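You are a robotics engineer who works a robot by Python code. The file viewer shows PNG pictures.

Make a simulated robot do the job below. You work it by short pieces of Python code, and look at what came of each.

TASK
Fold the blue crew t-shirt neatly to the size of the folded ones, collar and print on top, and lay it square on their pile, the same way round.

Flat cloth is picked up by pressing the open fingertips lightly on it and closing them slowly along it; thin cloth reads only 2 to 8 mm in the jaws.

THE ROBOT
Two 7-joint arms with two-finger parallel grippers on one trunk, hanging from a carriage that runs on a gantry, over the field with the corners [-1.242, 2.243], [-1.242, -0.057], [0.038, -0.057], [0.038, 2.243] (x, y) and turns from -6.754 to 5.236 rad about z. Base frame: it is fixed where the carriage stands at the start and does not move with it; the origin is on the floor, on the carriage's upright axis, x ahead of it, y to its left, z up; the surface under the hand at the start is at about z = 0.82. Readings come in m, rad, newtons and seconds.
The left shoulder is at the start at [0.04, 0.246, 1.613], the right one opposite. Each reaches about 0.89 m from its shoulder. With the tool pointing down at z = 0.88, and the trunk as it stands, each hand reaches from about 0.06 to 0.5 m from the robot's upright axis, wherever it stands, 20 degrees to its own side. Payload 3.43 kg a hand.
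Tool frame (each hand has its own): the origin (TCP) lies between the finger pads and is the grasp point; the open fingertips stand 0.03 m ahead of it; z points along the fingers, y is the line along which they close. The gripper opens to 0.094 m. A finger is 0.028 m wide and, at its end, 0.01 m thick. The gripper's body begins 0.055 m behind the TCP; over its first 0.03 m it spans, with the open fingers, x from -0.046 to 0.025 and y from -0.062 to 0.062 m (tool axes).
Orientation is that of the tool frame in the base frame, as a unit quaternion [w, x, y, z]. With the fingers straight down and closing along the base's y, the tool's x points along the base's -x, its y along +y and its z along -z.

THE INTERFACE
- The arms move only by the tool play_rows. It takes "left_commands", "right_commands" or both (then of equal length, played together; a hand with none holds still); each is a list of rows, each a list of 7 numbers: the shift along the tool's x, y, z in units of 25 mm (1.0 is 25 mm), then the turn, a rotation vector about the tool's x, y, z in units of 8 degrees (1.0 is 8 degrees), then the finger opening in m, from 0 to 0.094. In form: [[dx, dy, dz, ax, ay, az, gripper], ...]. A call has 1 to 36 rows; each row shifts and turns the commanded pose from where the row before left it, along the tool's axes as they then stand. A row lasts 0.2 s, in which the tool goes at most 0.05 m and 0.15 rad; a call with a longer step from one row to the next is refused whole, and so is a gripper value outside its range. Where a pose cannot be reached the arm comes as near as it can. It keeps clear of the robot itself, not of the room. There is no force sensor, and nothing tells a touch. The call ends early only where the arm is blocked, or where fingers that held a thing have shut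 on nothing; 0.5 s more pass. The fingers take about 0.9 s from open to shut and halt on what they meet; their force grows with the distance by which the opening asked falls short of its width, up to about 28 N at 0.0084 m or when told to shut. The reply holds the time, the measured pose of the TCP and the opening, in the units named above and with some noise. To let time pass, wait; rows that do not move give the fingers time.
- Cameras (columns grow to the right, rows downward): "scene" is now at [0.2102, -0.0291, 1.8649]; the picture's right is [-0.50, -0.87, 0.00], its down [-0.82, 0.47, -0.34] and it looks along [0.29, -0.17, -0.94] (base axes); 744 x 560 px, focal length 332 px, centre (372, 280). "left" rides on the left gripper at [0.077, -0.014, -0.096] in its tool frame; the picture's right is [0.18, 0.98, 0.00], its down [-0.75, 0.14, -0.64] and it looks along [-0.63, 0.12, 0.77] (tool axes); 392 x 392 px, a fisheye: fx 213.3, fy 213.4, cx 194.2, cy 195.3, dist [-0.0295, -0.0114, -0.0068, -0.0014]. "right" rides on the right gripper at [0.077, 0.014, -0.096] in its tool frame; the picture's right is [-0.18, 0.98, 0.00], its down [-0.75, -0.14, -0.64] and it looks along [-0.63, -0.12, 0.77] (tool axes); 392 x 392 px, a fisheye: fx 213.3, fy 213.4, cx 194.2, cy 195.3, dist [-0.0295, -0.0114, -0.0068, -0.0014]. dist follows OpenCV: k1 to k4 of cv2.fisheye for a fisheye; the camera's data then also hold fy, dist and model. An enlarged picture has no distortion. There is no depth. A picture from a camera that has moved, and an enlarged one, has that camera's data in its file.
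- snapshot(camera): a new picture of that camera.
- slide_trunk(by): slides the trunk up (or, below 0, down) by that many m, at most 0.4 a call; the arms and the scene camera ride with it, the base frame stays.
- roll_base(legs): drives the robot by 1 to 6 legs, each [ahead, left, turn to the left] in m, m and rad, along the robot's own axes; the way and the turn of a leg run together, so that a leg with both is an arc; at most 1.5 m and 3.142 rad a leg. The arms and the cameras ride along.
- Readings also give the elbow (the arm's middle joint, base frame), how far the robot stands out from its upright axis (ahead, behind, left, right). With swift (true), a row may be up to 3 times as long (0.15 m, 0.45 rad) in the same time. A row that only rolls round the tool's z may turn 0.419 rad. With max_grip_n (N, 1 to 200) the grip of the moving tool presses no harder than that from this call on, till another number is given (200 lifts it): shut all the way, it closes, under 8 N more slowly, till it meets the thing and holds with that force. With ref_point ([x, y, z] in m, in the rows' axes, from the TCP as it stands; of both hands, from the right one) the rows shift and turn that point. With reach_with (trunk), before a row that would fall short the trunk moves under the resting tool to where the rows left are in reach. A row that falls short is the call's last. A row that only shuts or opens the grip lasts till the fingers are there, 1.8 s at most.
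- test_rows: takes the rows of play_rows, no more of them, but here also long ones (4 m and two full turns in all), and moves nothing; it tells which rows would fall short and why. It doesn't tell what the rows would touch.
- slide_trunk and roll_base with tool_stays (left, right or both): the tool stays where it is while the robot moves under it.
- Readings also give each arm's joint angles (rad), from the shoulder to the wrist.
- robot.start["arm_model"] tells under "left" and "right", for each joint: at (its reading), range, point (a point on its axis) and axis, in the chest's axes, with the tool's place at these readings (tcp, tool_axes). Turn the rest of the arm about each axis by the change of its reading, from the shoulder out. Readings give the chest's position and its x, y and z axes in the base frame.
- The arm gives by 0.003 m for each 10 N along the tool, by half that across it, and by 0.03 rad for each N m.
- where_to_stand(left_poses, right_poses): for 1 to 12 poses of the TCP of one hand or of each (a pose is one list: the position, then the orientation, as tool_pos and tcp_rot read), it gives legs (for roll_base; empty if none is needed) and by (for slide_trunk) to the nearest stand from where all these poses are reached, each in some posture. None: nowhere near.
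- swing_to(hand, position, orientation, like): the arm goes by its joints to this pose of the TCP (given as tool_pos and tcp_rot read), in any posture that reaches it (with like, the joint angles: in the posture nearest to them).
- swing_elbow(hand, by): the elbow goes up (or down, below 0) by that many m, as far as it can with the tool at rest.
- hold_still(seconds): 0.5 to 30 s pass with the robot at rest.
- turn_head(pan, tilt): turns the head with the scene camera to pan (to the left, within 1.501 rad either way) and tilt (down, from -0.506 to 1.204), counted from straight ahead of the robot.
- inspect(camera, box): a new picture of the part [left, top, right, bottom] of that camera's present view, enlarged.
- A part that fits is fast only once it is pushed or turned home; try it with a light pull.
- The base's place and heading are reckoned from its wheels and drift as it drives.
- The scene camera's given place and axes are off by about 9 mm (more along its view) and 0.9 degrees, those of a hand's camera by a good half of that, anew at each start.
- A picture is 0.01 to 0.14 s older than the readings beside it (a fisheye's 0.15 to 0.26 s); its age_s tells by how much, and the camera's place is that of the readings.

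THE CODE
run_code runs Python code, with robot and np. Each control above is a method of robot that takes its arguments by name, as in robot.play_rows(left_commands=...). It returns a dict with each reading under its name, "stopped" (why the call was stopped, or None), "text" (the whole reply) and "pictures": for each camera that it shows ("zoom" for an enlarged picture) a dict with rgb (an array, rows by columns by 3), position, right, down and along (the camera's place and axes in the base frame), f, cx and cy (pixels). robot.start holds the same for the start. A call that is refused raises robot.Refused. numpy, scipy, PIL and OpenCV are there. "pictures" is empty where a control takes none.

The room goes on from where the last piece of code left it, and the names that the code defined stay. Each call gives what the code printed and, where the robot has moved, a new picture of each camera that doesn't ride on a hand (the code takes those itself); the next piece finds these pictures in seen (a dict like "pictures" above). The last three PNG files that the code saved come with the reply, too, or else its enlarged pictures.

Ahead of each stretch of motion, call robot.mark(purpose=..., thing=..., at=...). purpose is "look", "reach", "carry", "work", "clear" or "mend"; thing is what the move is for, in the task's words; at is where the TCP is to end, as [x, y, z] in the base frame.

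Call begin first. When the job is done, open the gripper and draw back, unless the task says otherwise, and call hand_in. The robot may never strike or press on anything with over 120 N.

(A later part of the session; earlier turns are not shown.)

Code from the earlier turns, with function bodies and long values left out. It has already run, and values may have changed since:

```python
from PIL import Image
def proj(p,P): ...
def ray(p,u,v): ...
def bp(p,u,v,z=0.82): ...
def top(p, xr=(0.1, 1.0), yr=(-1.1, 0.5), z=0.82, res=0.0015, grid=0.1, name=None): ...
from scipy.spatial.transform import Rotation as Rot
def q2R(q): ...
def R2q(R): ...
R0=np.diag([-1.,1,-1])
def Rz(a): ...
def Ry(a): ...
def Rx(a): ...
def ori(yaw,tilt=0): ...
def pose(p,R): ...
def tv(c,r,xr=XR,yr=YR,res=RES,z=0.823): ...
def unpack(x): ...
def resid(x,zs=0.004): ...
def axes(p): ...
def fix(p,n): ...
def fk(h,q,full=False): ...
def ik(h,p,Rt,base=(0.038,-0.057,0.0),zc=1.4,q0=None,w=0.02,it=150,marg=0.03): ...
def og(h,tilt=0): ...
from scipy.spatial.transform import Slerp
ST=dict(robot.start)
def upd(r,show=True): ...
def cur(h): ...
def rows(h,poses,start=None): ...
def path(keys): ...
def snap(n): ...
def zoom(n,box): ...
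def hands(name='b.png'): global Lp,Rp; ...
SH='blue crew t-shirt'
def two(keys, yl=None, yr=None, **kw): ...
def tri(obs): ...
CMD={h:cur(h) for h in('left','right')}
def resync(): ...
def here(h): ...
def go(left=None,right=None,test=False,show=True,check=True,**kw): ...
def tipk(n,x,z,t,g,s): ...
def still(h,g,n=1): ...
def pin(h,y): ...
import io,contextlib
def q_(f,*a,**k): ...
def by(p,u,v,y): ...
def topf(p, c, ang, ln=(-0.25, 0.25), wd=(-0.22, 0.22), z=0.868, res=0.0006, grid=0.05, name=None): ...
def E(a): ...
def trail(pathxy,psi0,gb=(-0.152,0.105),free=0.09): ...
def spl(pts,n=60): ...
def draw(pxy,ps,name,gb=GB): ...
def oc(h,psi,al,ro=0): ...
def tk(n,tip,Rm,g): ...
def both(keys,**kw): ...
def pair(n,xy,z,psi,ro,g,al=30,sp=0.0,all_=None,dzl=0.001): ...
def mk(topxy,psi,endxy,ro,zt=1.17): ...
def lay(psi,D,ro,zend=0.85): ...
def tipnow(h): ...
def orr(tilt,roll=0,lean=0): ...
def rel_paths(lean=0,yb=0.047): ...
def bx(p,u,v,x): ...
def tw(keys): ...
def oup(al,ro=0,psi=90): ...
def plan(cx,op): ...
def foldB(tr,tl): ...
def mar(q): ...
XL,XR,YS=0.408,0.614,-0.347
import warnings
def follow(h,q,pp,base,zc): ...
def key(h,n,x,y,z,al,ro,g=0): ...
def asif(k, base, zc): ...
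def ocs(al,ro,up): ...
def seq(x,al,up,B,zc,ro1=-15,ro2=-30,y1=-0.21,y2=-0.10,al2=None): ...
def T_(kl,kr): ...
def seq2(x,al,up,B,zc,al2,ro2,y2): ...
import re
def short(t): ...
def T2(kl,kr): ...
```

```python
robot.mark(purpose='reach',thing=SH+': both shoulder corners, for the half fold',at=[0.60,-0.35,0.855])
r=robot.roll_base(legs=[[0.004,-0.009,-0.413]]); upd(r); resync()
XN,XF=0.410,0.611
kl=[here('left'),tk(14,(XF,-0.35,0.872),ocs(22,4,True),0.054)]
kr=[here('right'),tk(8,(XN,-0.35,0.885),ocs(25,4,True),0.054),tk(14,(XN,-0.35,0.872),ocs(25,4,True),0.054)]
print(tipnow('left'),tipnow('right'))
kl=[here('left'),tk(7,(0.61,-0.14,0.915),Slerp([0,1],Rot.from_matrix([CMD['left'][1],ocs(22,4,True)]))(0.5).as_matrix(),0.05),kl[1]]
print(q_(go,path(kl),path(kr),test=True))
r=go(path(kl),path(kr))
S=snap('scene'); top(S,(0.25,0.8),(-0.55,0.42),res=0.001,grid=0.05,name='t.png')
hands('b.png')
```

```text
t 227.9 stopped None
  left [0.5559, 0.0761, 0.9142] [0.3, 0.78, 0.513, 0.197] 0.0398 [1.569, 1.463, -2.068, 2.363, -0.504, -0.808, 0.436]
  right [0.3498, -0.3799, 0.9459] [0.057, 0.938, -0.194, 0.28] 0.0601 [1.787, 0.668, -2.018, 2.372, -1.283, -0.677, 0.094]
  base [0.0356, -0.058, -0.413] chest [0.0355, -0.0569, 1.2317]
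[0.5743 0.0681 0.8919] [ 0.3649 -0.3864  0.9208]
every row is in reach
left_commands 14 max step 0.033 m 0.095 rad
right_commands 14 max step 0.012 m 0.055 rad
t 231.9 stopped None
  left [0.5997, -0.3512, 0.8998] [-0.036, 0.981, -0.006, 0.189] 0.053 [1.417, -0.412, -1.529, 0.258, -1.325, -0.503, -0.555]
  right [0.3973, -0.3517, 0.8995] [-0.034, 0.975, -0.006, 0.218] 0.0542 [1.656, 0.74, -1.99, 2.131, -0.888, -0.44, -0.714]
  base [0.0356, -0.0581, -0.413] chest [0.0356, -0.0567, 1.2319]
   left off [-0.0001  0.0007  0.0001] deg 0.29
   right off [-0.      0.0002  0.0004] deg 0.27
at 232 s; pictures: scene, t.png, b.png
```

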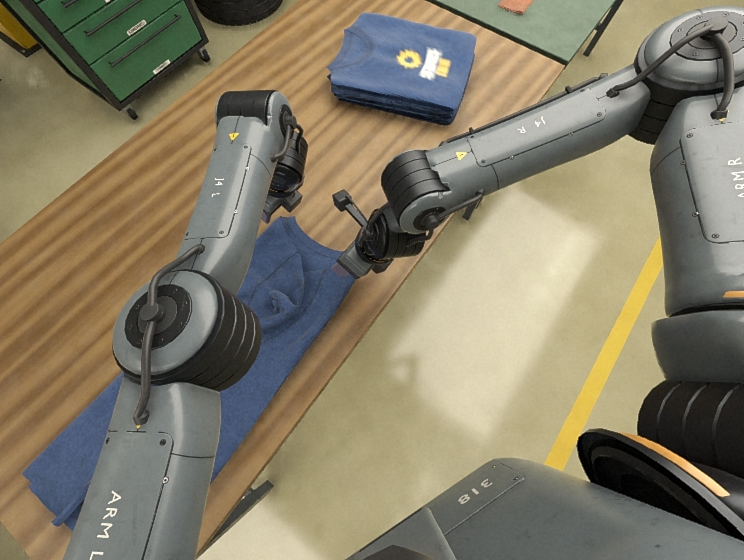

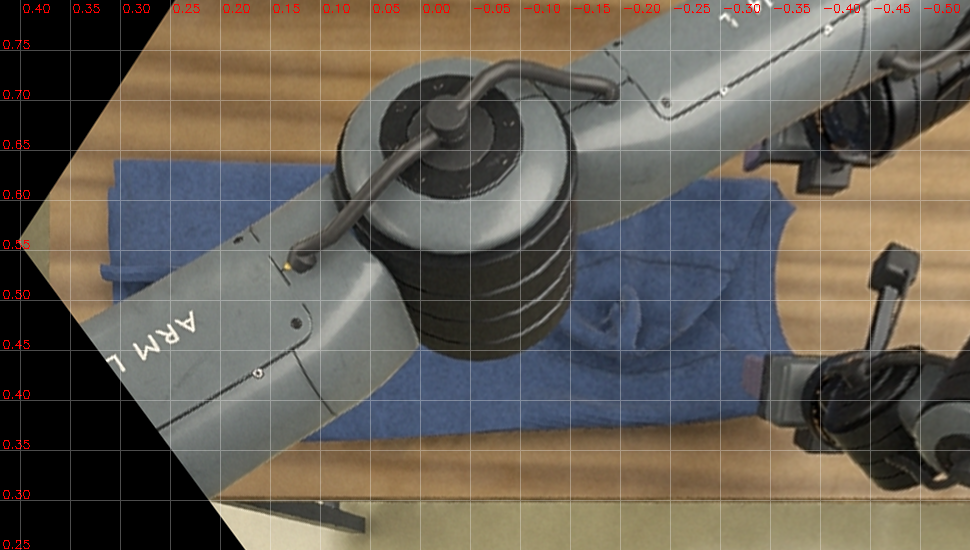

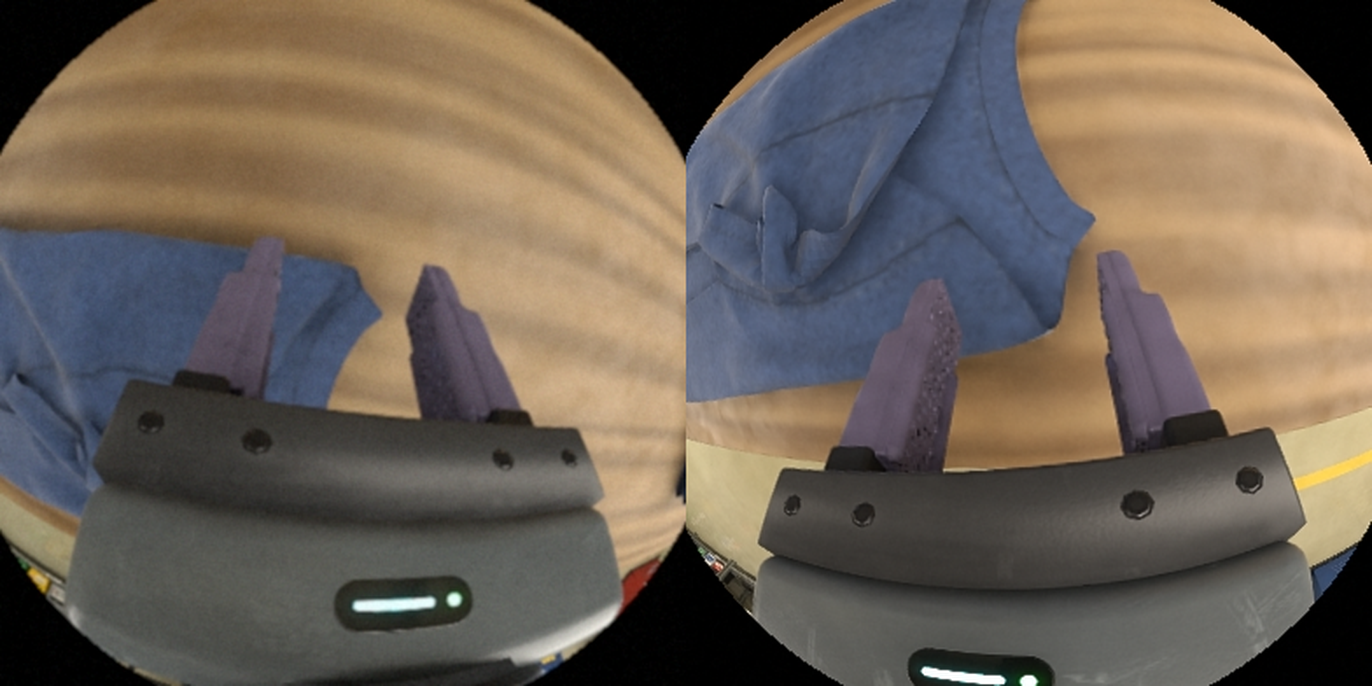

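```python
a=top(Lp,(0.50,0.68),(-0.42,-0.24),z=0.824,res=0.0003,grid=0.02,name='x.png'); A=np.array(Image.open('x.png'))
a=top(Rp,(0.33,0.51),(-0.42,-0.24),z=0.824,res=0.0003,grid=0.02,name='x.png'); Bm=np.array(Image.open('x.png'))
Image.fromarray(np.hstack([A[:600,:600],Bm[:600,:600]])).save('x.png')
Z=zoom('scene',[220,200,380,360]); Image.fromarray(Z['rgb']).save('z.png')
def pinch(x,al,yin,op,zc):
    # inner (+y) finger stays; the outer one sweeps along the table
    out=[]
    for i in range(0,11):
        g=op*(1-i/10); gg=max(g,0.007); ro=4+3*i/10
        z=zc-(gg/2+0.005)*np.sin(np.radians(ro))
        out.append(tk(0,(x,yin-gg/2,z),ocs(al,ro,True),g)[1:])
    return out
for aL in (22,30,36):
    zl=0.8245+0.014*np.sin(np.radians(aL))-0.0015-0.0025; zr=0.8245+0.014*np.sin(np.radians(25))-0.0015-0.0025
    cl=pinch(XF,aL,-0.324,0.054,zl); cr=pinch(XN,25,-0.324,0.054,zr)
    pl=path([here('left'),(4,)+cl[0]])+cl+[cl[-1]]*2; pr=path([here('right'),(4,)+cr[0]])+cr+[cr[-1]]*2
    print(aL,zl,q_(go,pl,pr,test=True))
```

```text
22 0.8257444923078229 every row is in reach
30 0.8275000000000001 every row is in reach
36 0.8287289935320947 left hand would fall short: row 4 (row 4: the arm would meet the other arm; short by 0.003 m and 0.017 rad; another posture of the arm reaches the last pose; with reach_with the robot looks for a place from which the rows are in r
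at 232 s; pictures: scene, x.png, z.png
```

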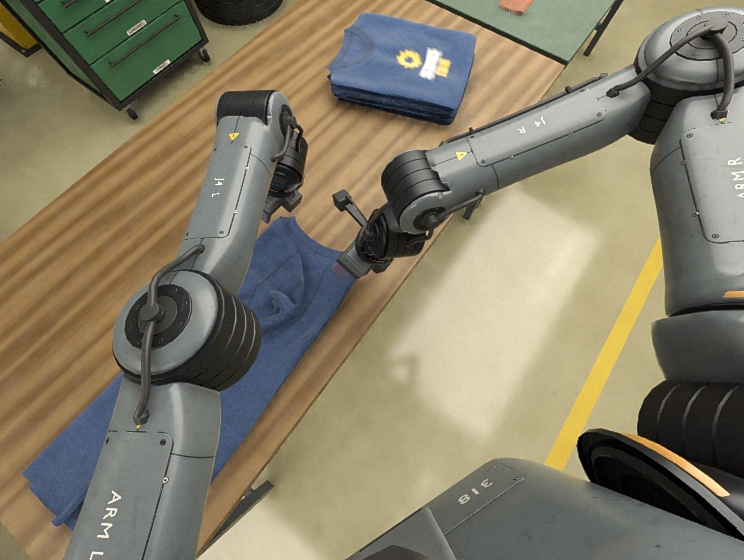

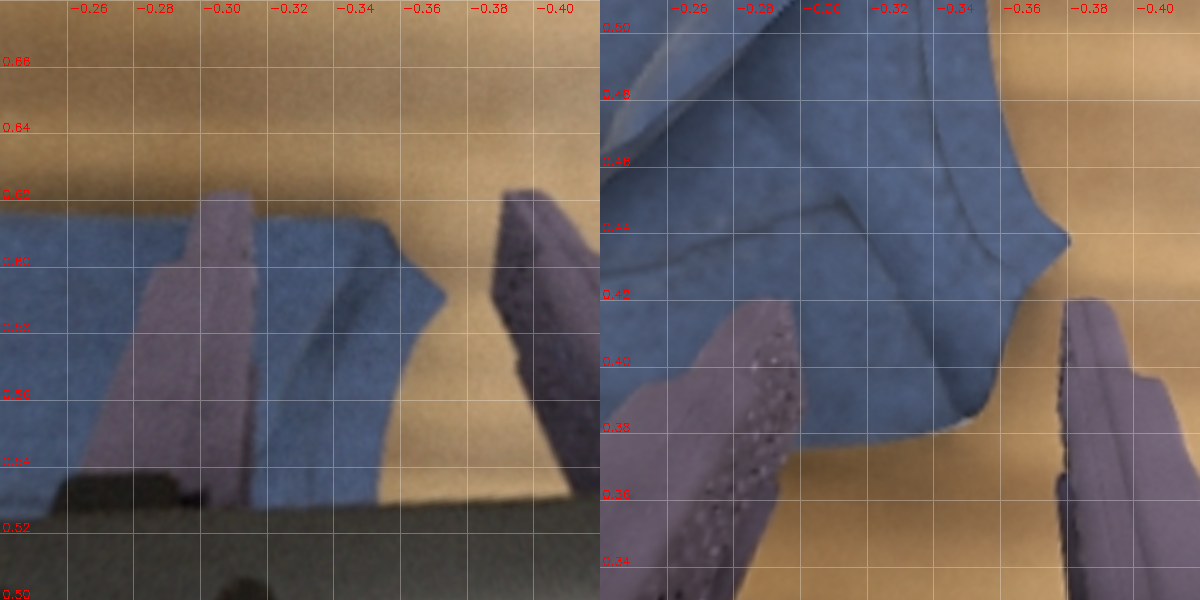

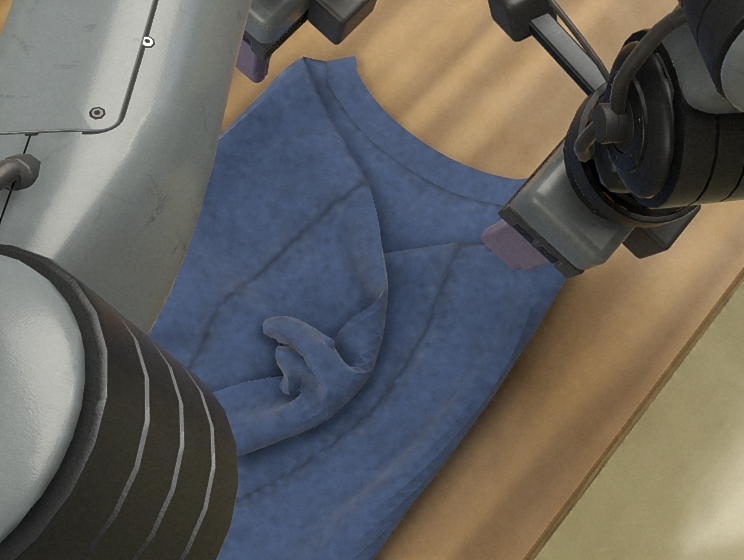

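```python
def pinch(x,al,yin,op,zc,dz=0.0034,n=10,up=True,sgn=1):
    out=[]
    for i in range(0,n+1):
        g=op*(1-i/n); gg=max(g,0.007); ro=min(8,np.degrees(np.arcsin(min(1,dz/(gg+0.01)))))
        z=zc-(gg/2+0.005)*np.sin(np.radians(ro))
        out.append(tk(0,(x,yin-gg/2,z),ocs(al,ro,up),g)[1:])
    return out
zl=0.8245+0.0045-0.0025; zr=0.8245+0.0045-0.0025
cl=pinch(0.610,25,-0.320,0.060,zl); cr=pinch(0.411,25,-0.320,0.060,zr)
pl=path([here('left'),(3,cl[0][0]+[0,0,0.008],cl[0][1],0.06),(5,)+cl[0]])+cl+[cl[-1]]*2
pr=path([here('right'),(3,cr[0][0]+[0,0,0.008],cr[0][1],0.06),(5,)+cr[0]])+cr+[cr[-1]]*2
print(q_(go,pl,pr,test=True))
r=go(pl,pr)
print(tipnow('left'),tipnow('right'))
hands('b.png'); Z=zoom('scene',[220,180,400,360]); Image.fromarray(Z['rgb']).save('z.png')
```

```text
every row is in reach
left_commands 18 max step 0.017 m 0.022 rad
right_commands 18 max step 0.017 m 0.022 rad
t 240.7 stopped None
  left [0.5986, -0.3311, 0.856] [-0.067, 0.974, -0.016, 0.216] 0.0082 [1.326, -0.344, -1.564, 0.391, -1.307, -0.62, -0.506]
  right [0.3999, -0.3299, 0.8552] [-0.066, 0.973, -0.016, 0.22] 0.007 [1.541, 0.7, -2.018, 2.066, -0.745, -0.485, -0.778]
  base [0.0356, -0.0581, -0.413] chest [0.0362, -0.0582, 1.2322]
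   left off [ 0.0013 -0.0038  0.0038] deg 0.16
   right off [ 0.0016 -0.0026  0.003 ] deg 0.55
[ 0.61   -0.3235  0.8253] [ 0.411  -0.3235  0.8253]
at 242 s; pictures: scene, b.png, z.png
```

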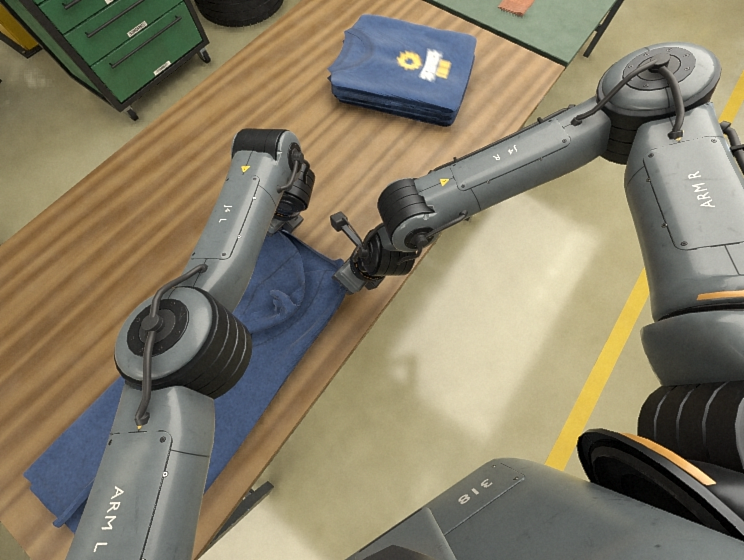

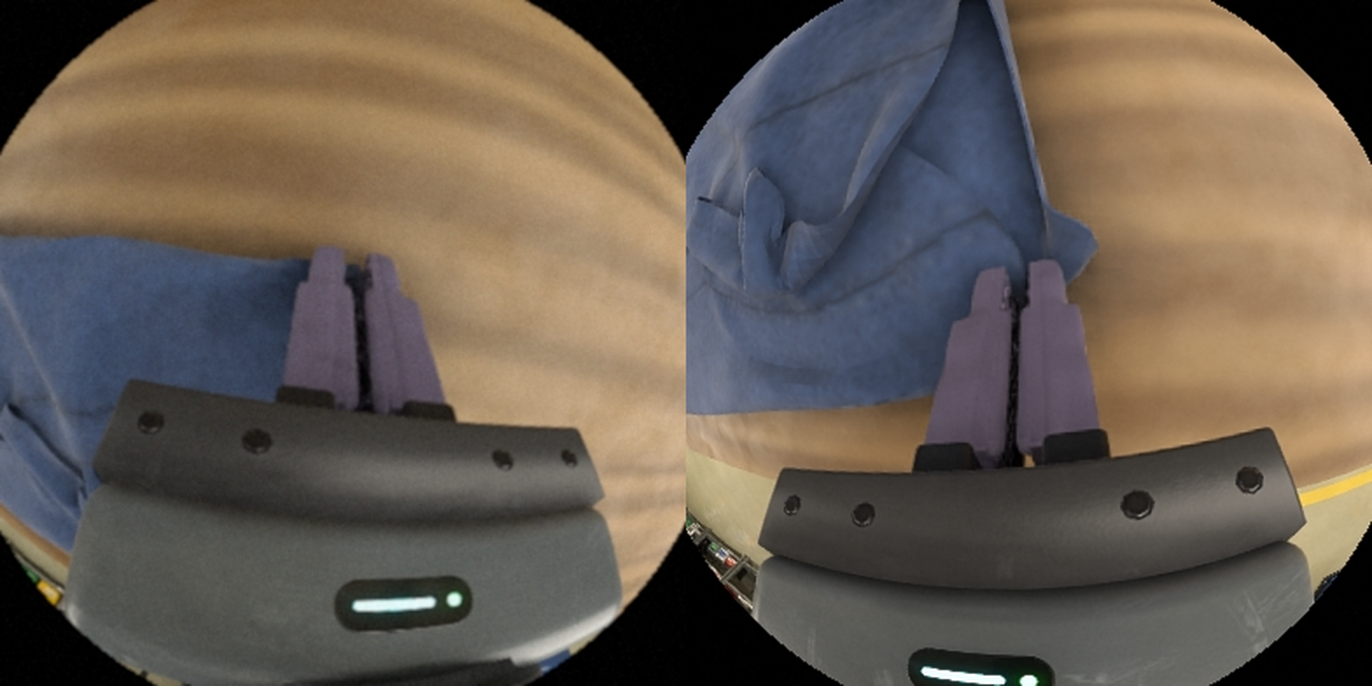

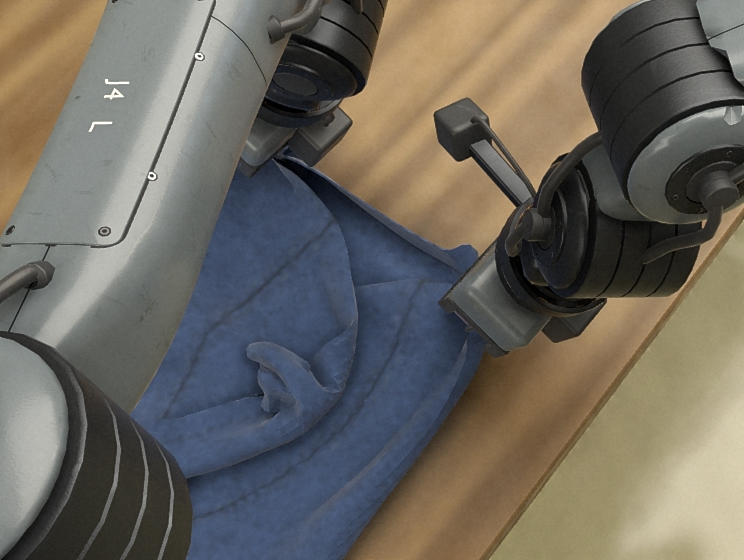

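```python
robot.mark(purpose='work',thing=SH+': fold in half, shoulders onto the hem',at=[0.60,0.29,0.865])
XF,XN=0.610,0.411
def hk(n,y,z,ro,g=0,aL=25,aR=25,dx=0.0,sp=0.0): return tk(n,(XF+dx+sp,y,z),ocs(aL,ro,True),g),tk(n,(XN+dx-sp,y,z),ocs(aR,ro,True),g)
r=both([hk(3,-0.30,0.848,2),hk(7,-0.25,0.897,-6),hk(11,-0.205,0.94,-12)])
hands('b.png'); Z=zoom('scene',[170,180,400,410]); Image.fromarray(Z['rgb']).save('z.png')
```

```text
left_commands 11 max step 0.020 m 0.035 rad
right_commands 11 max step 0.020 m 0.035 rad
t 245.5 stopped None
  left [0.5976, -0.1997, 0.9671] [0.103, 0.971, 0.025, 0.214] 0.0031 [1.66, 0.438, -1.756, 1.702, -1.258, -0.393, 0.129]
  right [0.3983, -0.1999, 0.9665] [0.103, 0.971, 0.023, 0.214] 0.0035 [2.007, -0.042, -2.005, 2.107, -1.22, -0.253, 0.082]
  base [0.0356, -0.0581, -0.413] chest [0.0354, -0.0574, 1.2324]
   left off [ 0.0003 -0.0004  0.0005] deg 0.33
   right off [-0.     -0.0006 -0.0001] deg 0.18
at 246 s; pictures: scene, b.png, z.png
```

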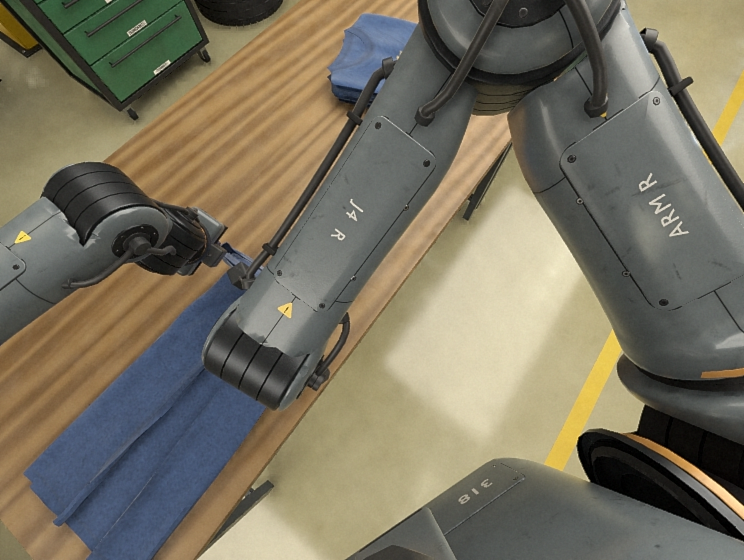

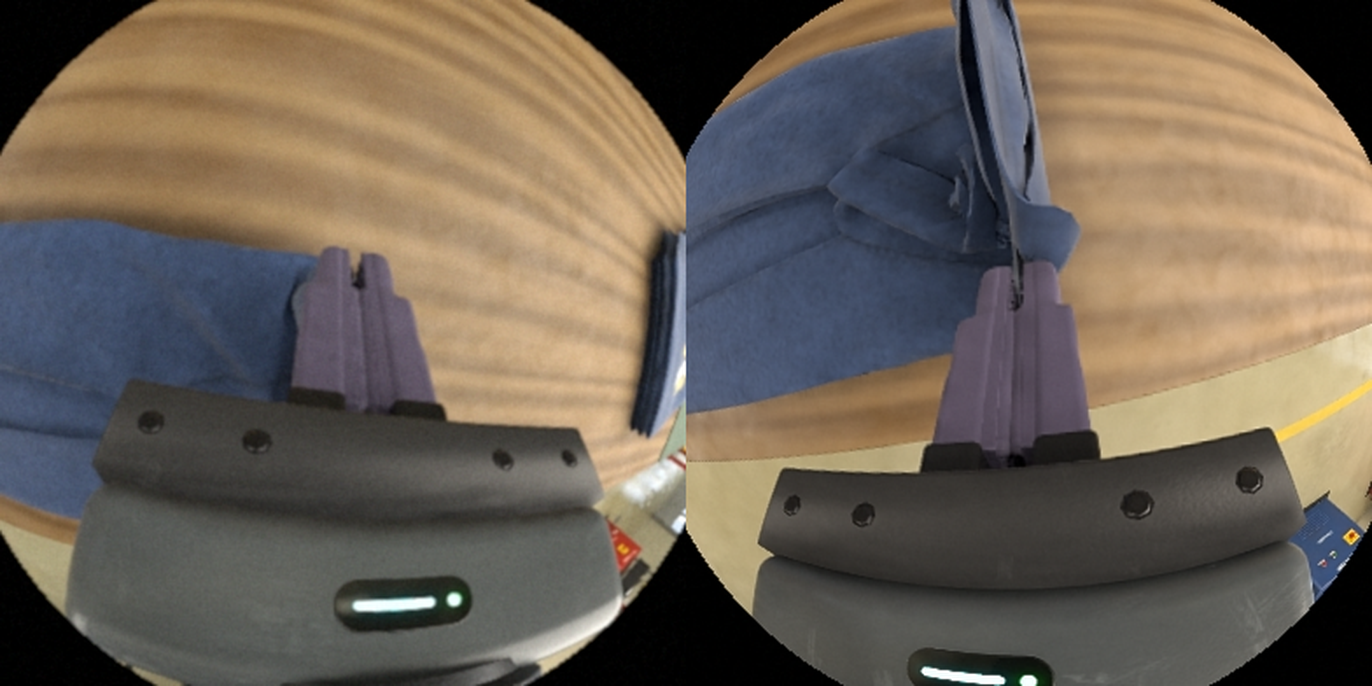

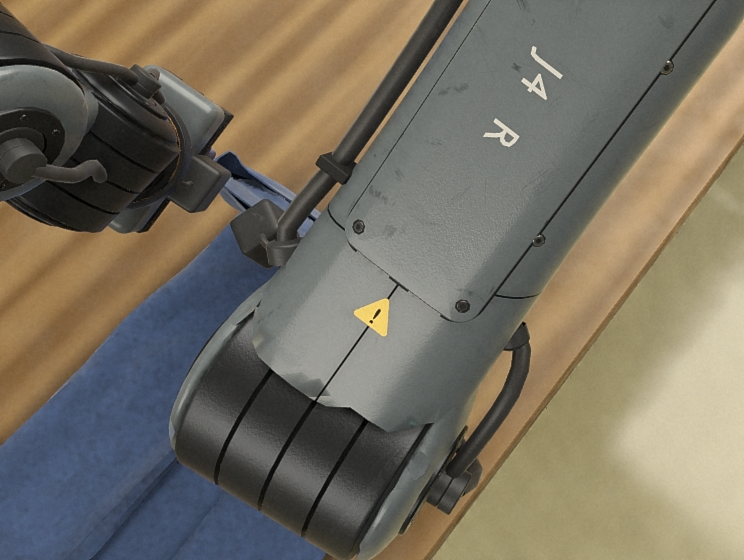

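```python
Z1=zoom('right',[110,0,270,200]); Z2=zoom('left',[110,80,270,240])
a=Image.fromarray(Z1['rgb']); b_=Image.fromarray(Z2['rgb']); print(a.size,b_.size)
a=a.resize((int(a.width*800/a.height),800),Image.LANCZOS); b_=b_.resize((int(b_.width*800/b_.height),800),Image.LANCZOS)
Image.fromarray(np.hstack([np.array(a),np.array(b_)])).save('x.png')
Z=zoom('scene',[200,220,280,300]); Image.fromarray(Z['rgb']).save('z.png')
```

```text
(392, 392) (392, 392)
at 246 s; pictures: x.png, z.png
```

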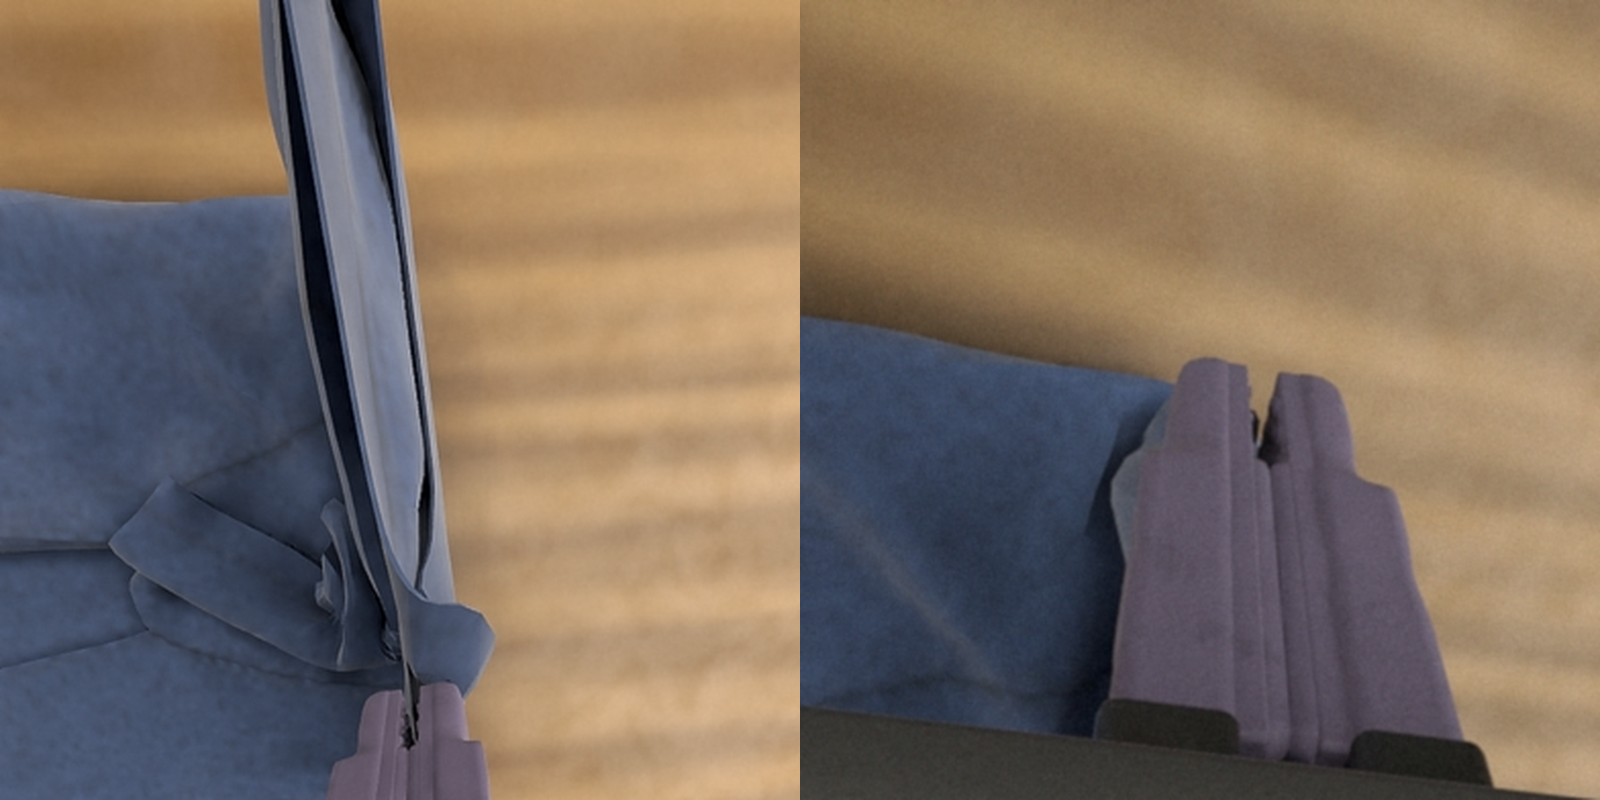

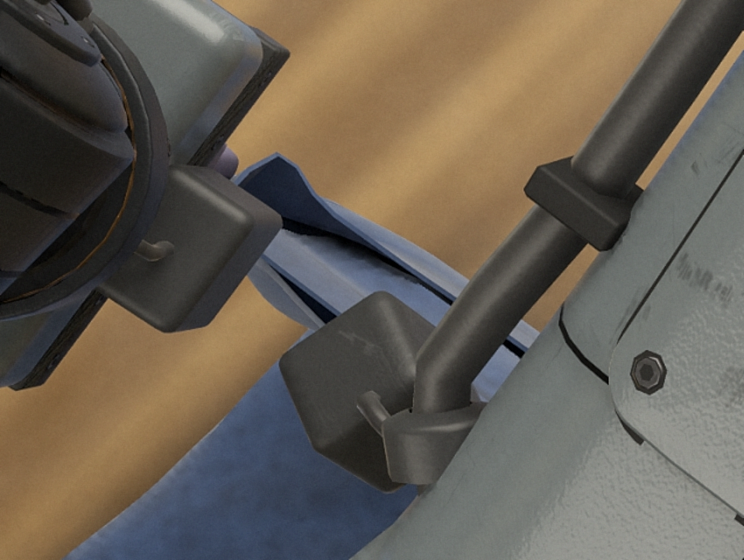

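```python
def rollw(dx,dy,turn=0.0,**kw):
    hd=ST['robot x, y, heading'][2]; c,s=np.cos(hd),np.sin(hd)
    r=robot.roll_base(legs=[[float(c*dx+s*dy),float(-s*dx+c*dy),turn]],**kw); upd(r); resync()
    if r['stopped']: print(r['text'])
    return r
r=rollw(0,0.16)
print(tipnow('left'),tipnow('right'))
hands('b.png'); Z1=zoom('right',[60,0,330,240]); Image.fromarray(Z1['rgb']).resize((800,800),Image.LANCZOS).save('z.png')
```

```text
t 248.0 stopped None
  left [0.597, -0.0446, 0.9669] [0.103, 0.971, 0.023, 0.213] 0.0031 [1.658, 0.436, -1.756, 1.702, -1.258, -0.394, 0.127]
  right [0.3977, -0.0438, 0.9662] [0.103, 0.971, 0.022, 0.214] 0.0035 [2.005, -0.04, -2.005, 2.108, -1.218, -0.253, 0.08]
  base [0.035, 0.1001, -0.417] chest [0.0353, 0.0999, 1.2323]
[ 0.6096 -0.0503  0.9403] [ 0.4103 -0.0495  0.9396]
at 248 s; pictures: scene, b.png, z.png
```

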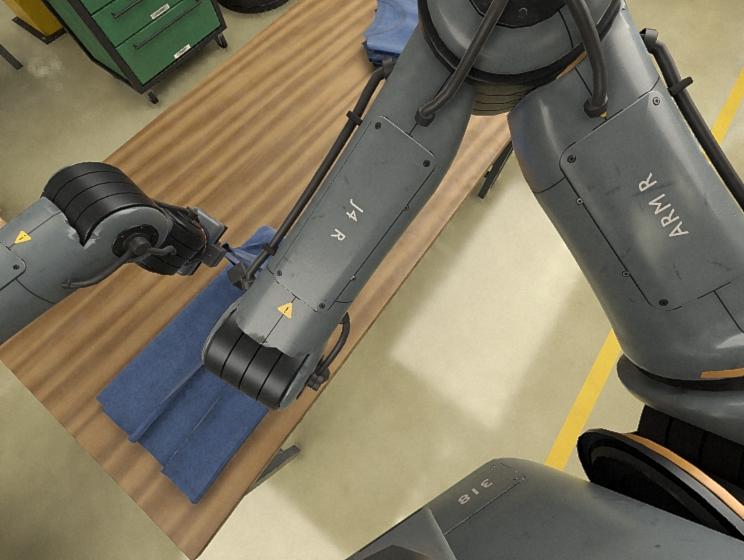

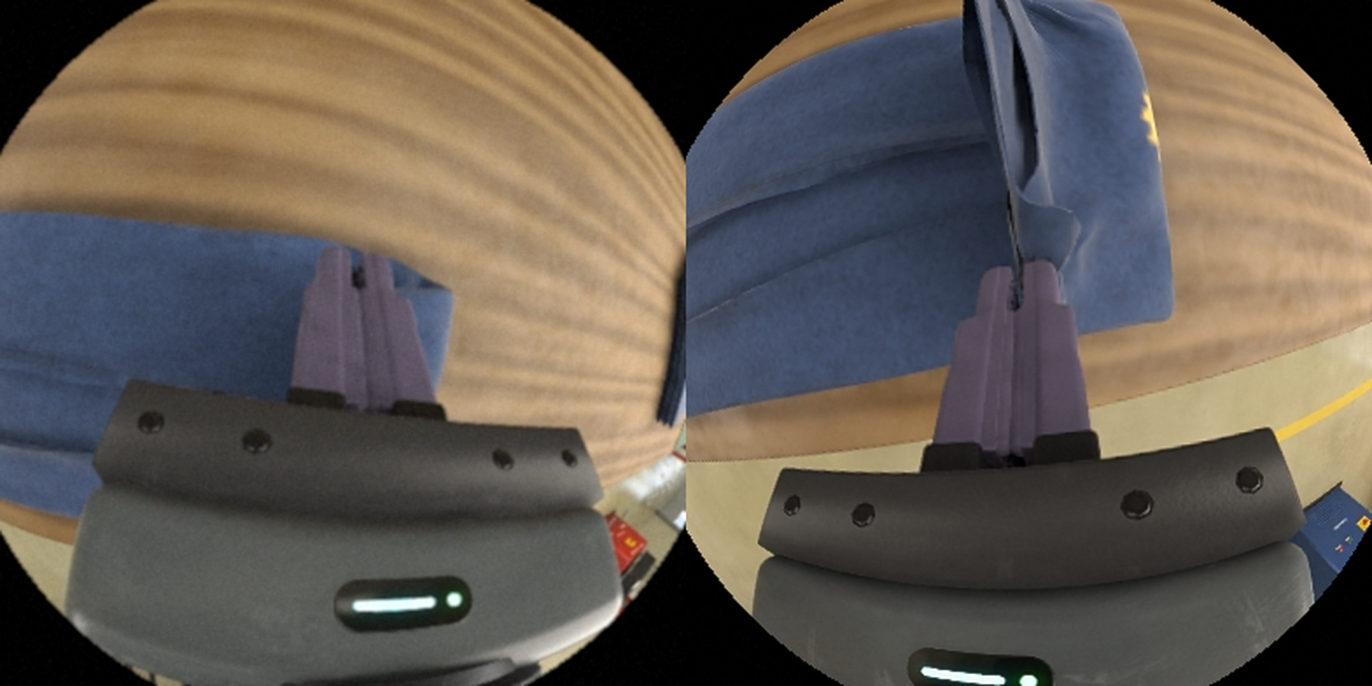

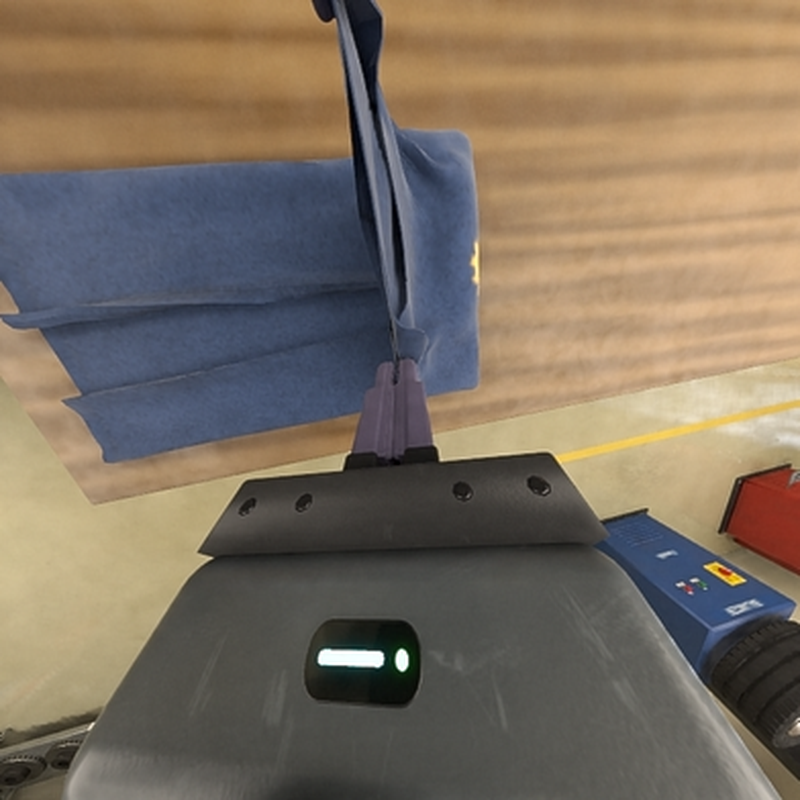

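```python
S=snap('scene'); top(S,(0.25,0.75),(-0.25,0.45),z=0.824,res=0.0008,grid=0.05,name='t.png')
top(Rp,(0.30,0.70),(-0.25,0.42),z=0.826,res=0.0007,grid=0.05,name='r.png')
```

```text
at 248 s; pictures: t.png, r.png
```

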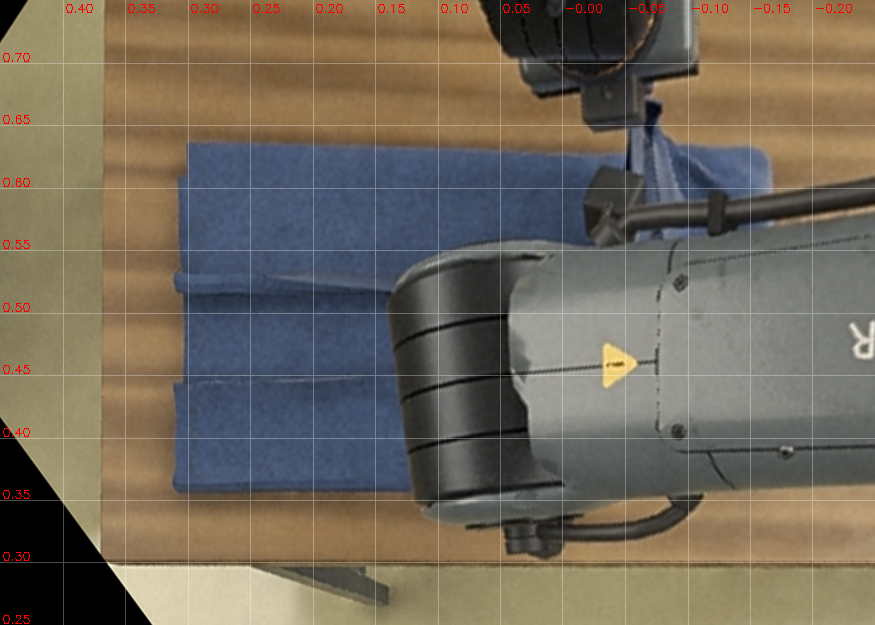

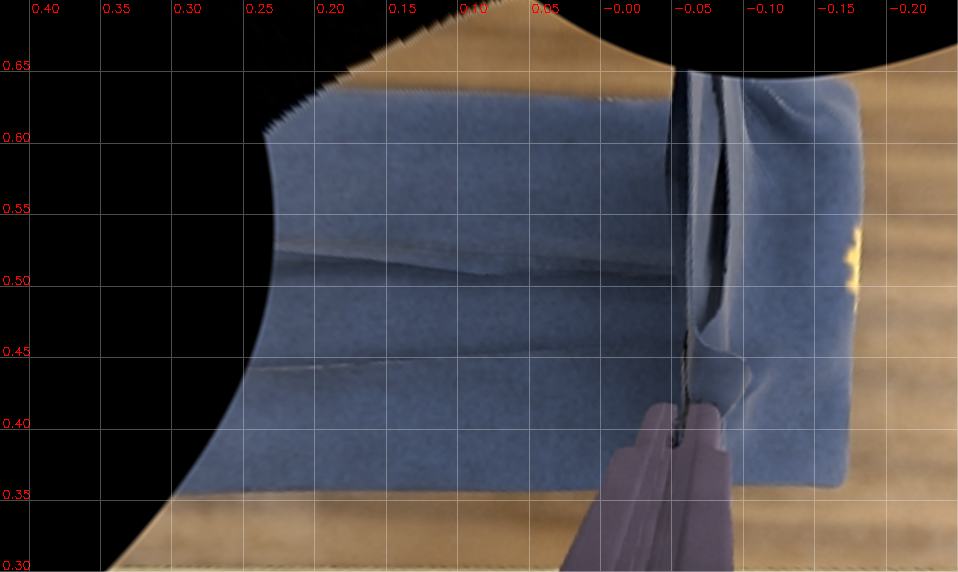

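```python
r=rollw(0,0.225)
print(tipnow('left'),tipnow('right'))
hands('b.png'); S=snap('scene'); top(S,(0.25,0.75),(-0.25,0.45),z=0.824,res=0.0008,grid=0.05,name='t.png')
top(Rp,(0.30,0.70),(-0.20,0.42),z=0.828,res=0.0007,grid=0.05,name='r.png')
```

```text
t 250.1 stopped None
  left [0.5971, 0.1849, 0.9668] [0.103, 0.971, 0.024, 0.214] 0.0031 [1.658, 0.436, -1.756, 1.702, -1.258, -0.394, 0.127]
  right [0.3978, 0.1856, 0.9661] [0.102, 0.971, 0.022, 0.214] 0.0035 [2.005, -0.04, -2.005, 2.108, -1.218, -0.255, 0.08]
  base [0.0374, 0.326, -0.411] chest [0.0354, 0.3292, 1.2323]
[0.6097 0.1792 0.9402] [0.4104 0.1799 0.9395]
at 252 s; pictures: scene, b.png, t.png, r.png
```

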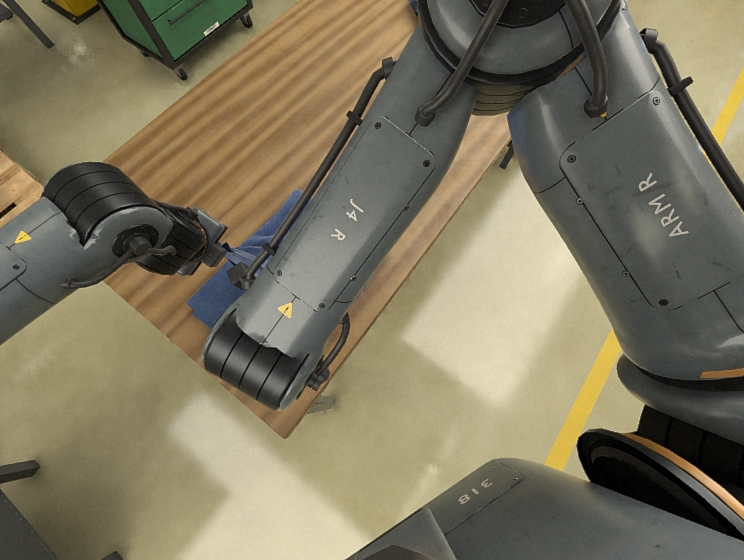

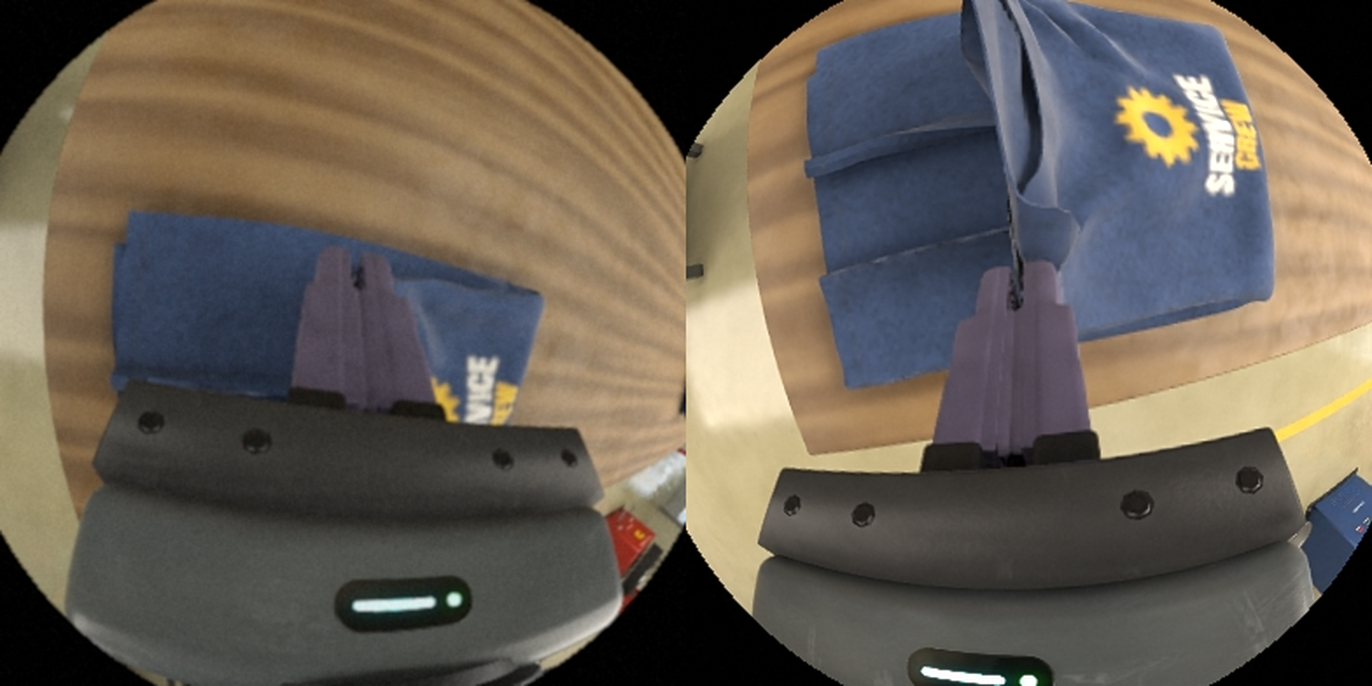

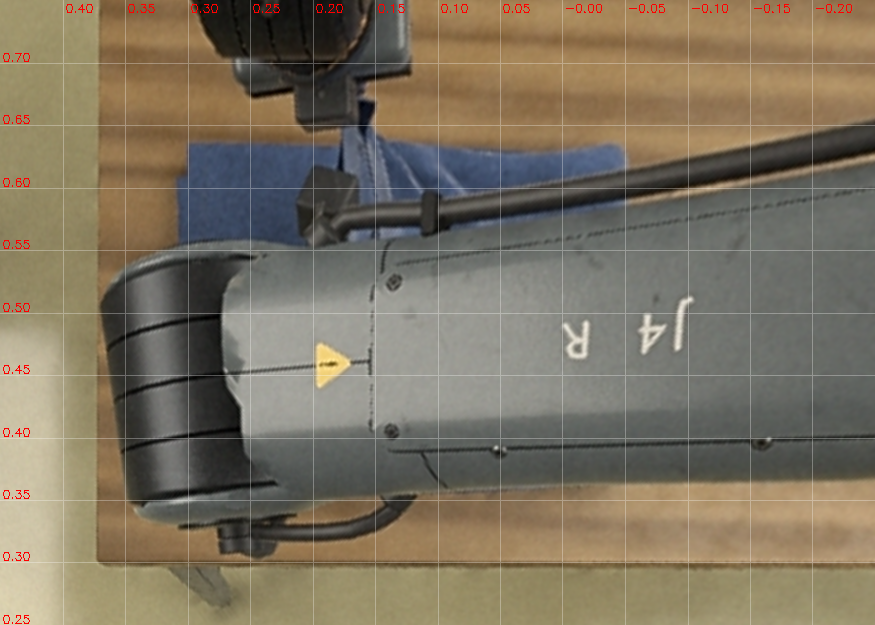

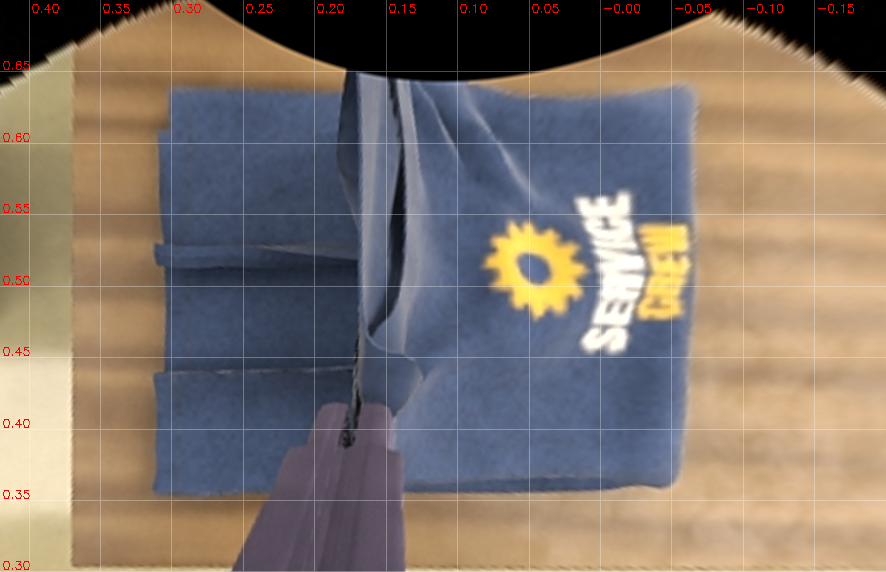

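```python
b0=ST['robot x, y, heading']; zc=ST['chest position'][2]
for dy in (0.0,0.10,0.14,0.17):
  for ro in (-30,-42):
    B=(b0[0],b0[1]+dy,b0[2])
    ks=[hk(6,0.18,0.94,-12),hk(11,0.245,0.895,(ro-12)/2),hk(16,0.303,0.848,ro),hk(20,0.335,0.875,ro,0.03)]
    print(dy,ro,T2([asif(k[0],B,zc) for k in ks],[asif(k[1],B,zc) for k in ks]))
```

```text
0.0 -30 right hand would fall short: row 12, 13, 14, 15, 16, 17, 19 (row 12: joint 2, 5 at its end
0.0 -42 right hand would fall short: row 11, 12, 13, 14, 15, 16, 17, 19 (row 11: joint 2, 5 at its end
0.1 -30 right hand would fall short: row 16, 17, 18, 20 (row 16: joint 2, 5 at its end
0.1 -42 right hand would fall short: row 14, 15, 16, 17, 19 (row 14: joint 2, 5 at its end
0.14 -30 every row is in reach
0.14 -42 right hand would fall short: row 15, 16, 17, 19 (row 15: joint 2, 5 at its end
0.17 -30 every row is in reach
0.17 -42 right hand would fall short: row 16, 17, 19 (row 16: joint 2, 5 at its end
at 252 s; pictures: scene
```

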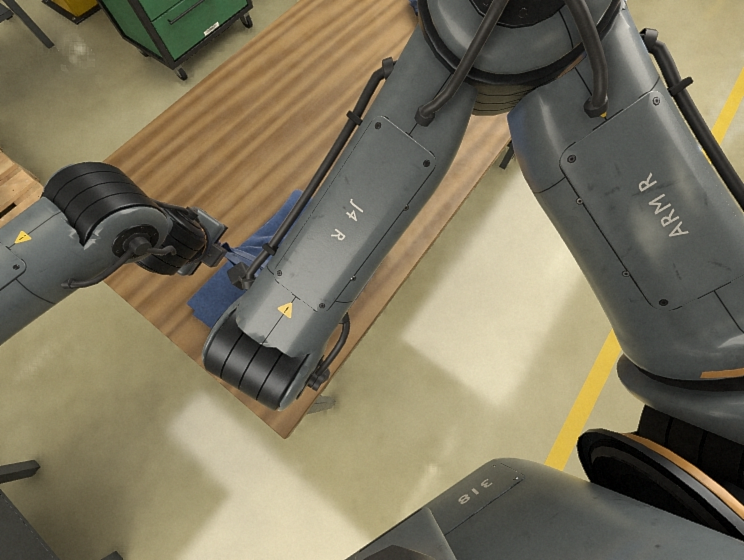

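```python
r=rollw(-0.001,0.16,tool_stays='both')
print(tipnow('left'),tipnow('right'))
ks=[hk(4,0.235,0.903,-20),hk(8,0.283,0.864,-30)]
r=both(ks)
hands('b.png'); S=snap('scene'); top(S,(0.25,0.75),(-0.25,0.45),z=0.828,res=0.0008,grid=0.05,name='t.png')
top(Rp,(0.30,0.70),(-0.10,0.42),z=0.835,res=0.0006,grid=0.05,name='r.png')
```

```text
t 256.1 stopped None
  left [0.596, 0.1804, 0.967] [0.103, 0.971, 0.024, 0.214] 0.0031 [1.623, -0.061, -1.752, 1.047, -1.218, -0.291, -0.012]
  right [0.3964, 0.1808, 0.966] [0.103, 0.971, 0.022, 0.214] 0.0035 [2.039, 0.449, -2.192, 2.206, -1.054, -0.365, -0.367]
  base [0.0351, 0.4857, -0.411] chest [0.0334, 0.4842, 1.2328]
[0.6086 0.1747 0.9404] [0.409  0.1751 0.9394]
left_commands 8 max step 0.019 m 0.044 rad
right_commands 8 max step 0.019 m 0.044 rad
t 258.6 stopped None
  left [0.5973, 0.2968, 0.8876] [0.253, 0.943, 0.057, 0.211] 0.0031 [1.447, 0.504, -1.813, 1.67, -0.717, -0.557, -0.079]
  right [0.3982, 0.297, 0.888] [0.251, 0.943, 0.056, 0.209] 0.0035 [1.862, -0.276, -2.25, 1.939, -1.335, -0.347, 0.115]
  base [0.0351, 0.4858, -0.411] chest [0.0333, 0.4844, 1.2327]
   left off [-0.      0.0002  0.0001] deg 0.24
   right off [-0.0001  0.0004  0.0005] deg 0.19
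at 260 s; pictures: scene, b.png, t.png, r.png
```

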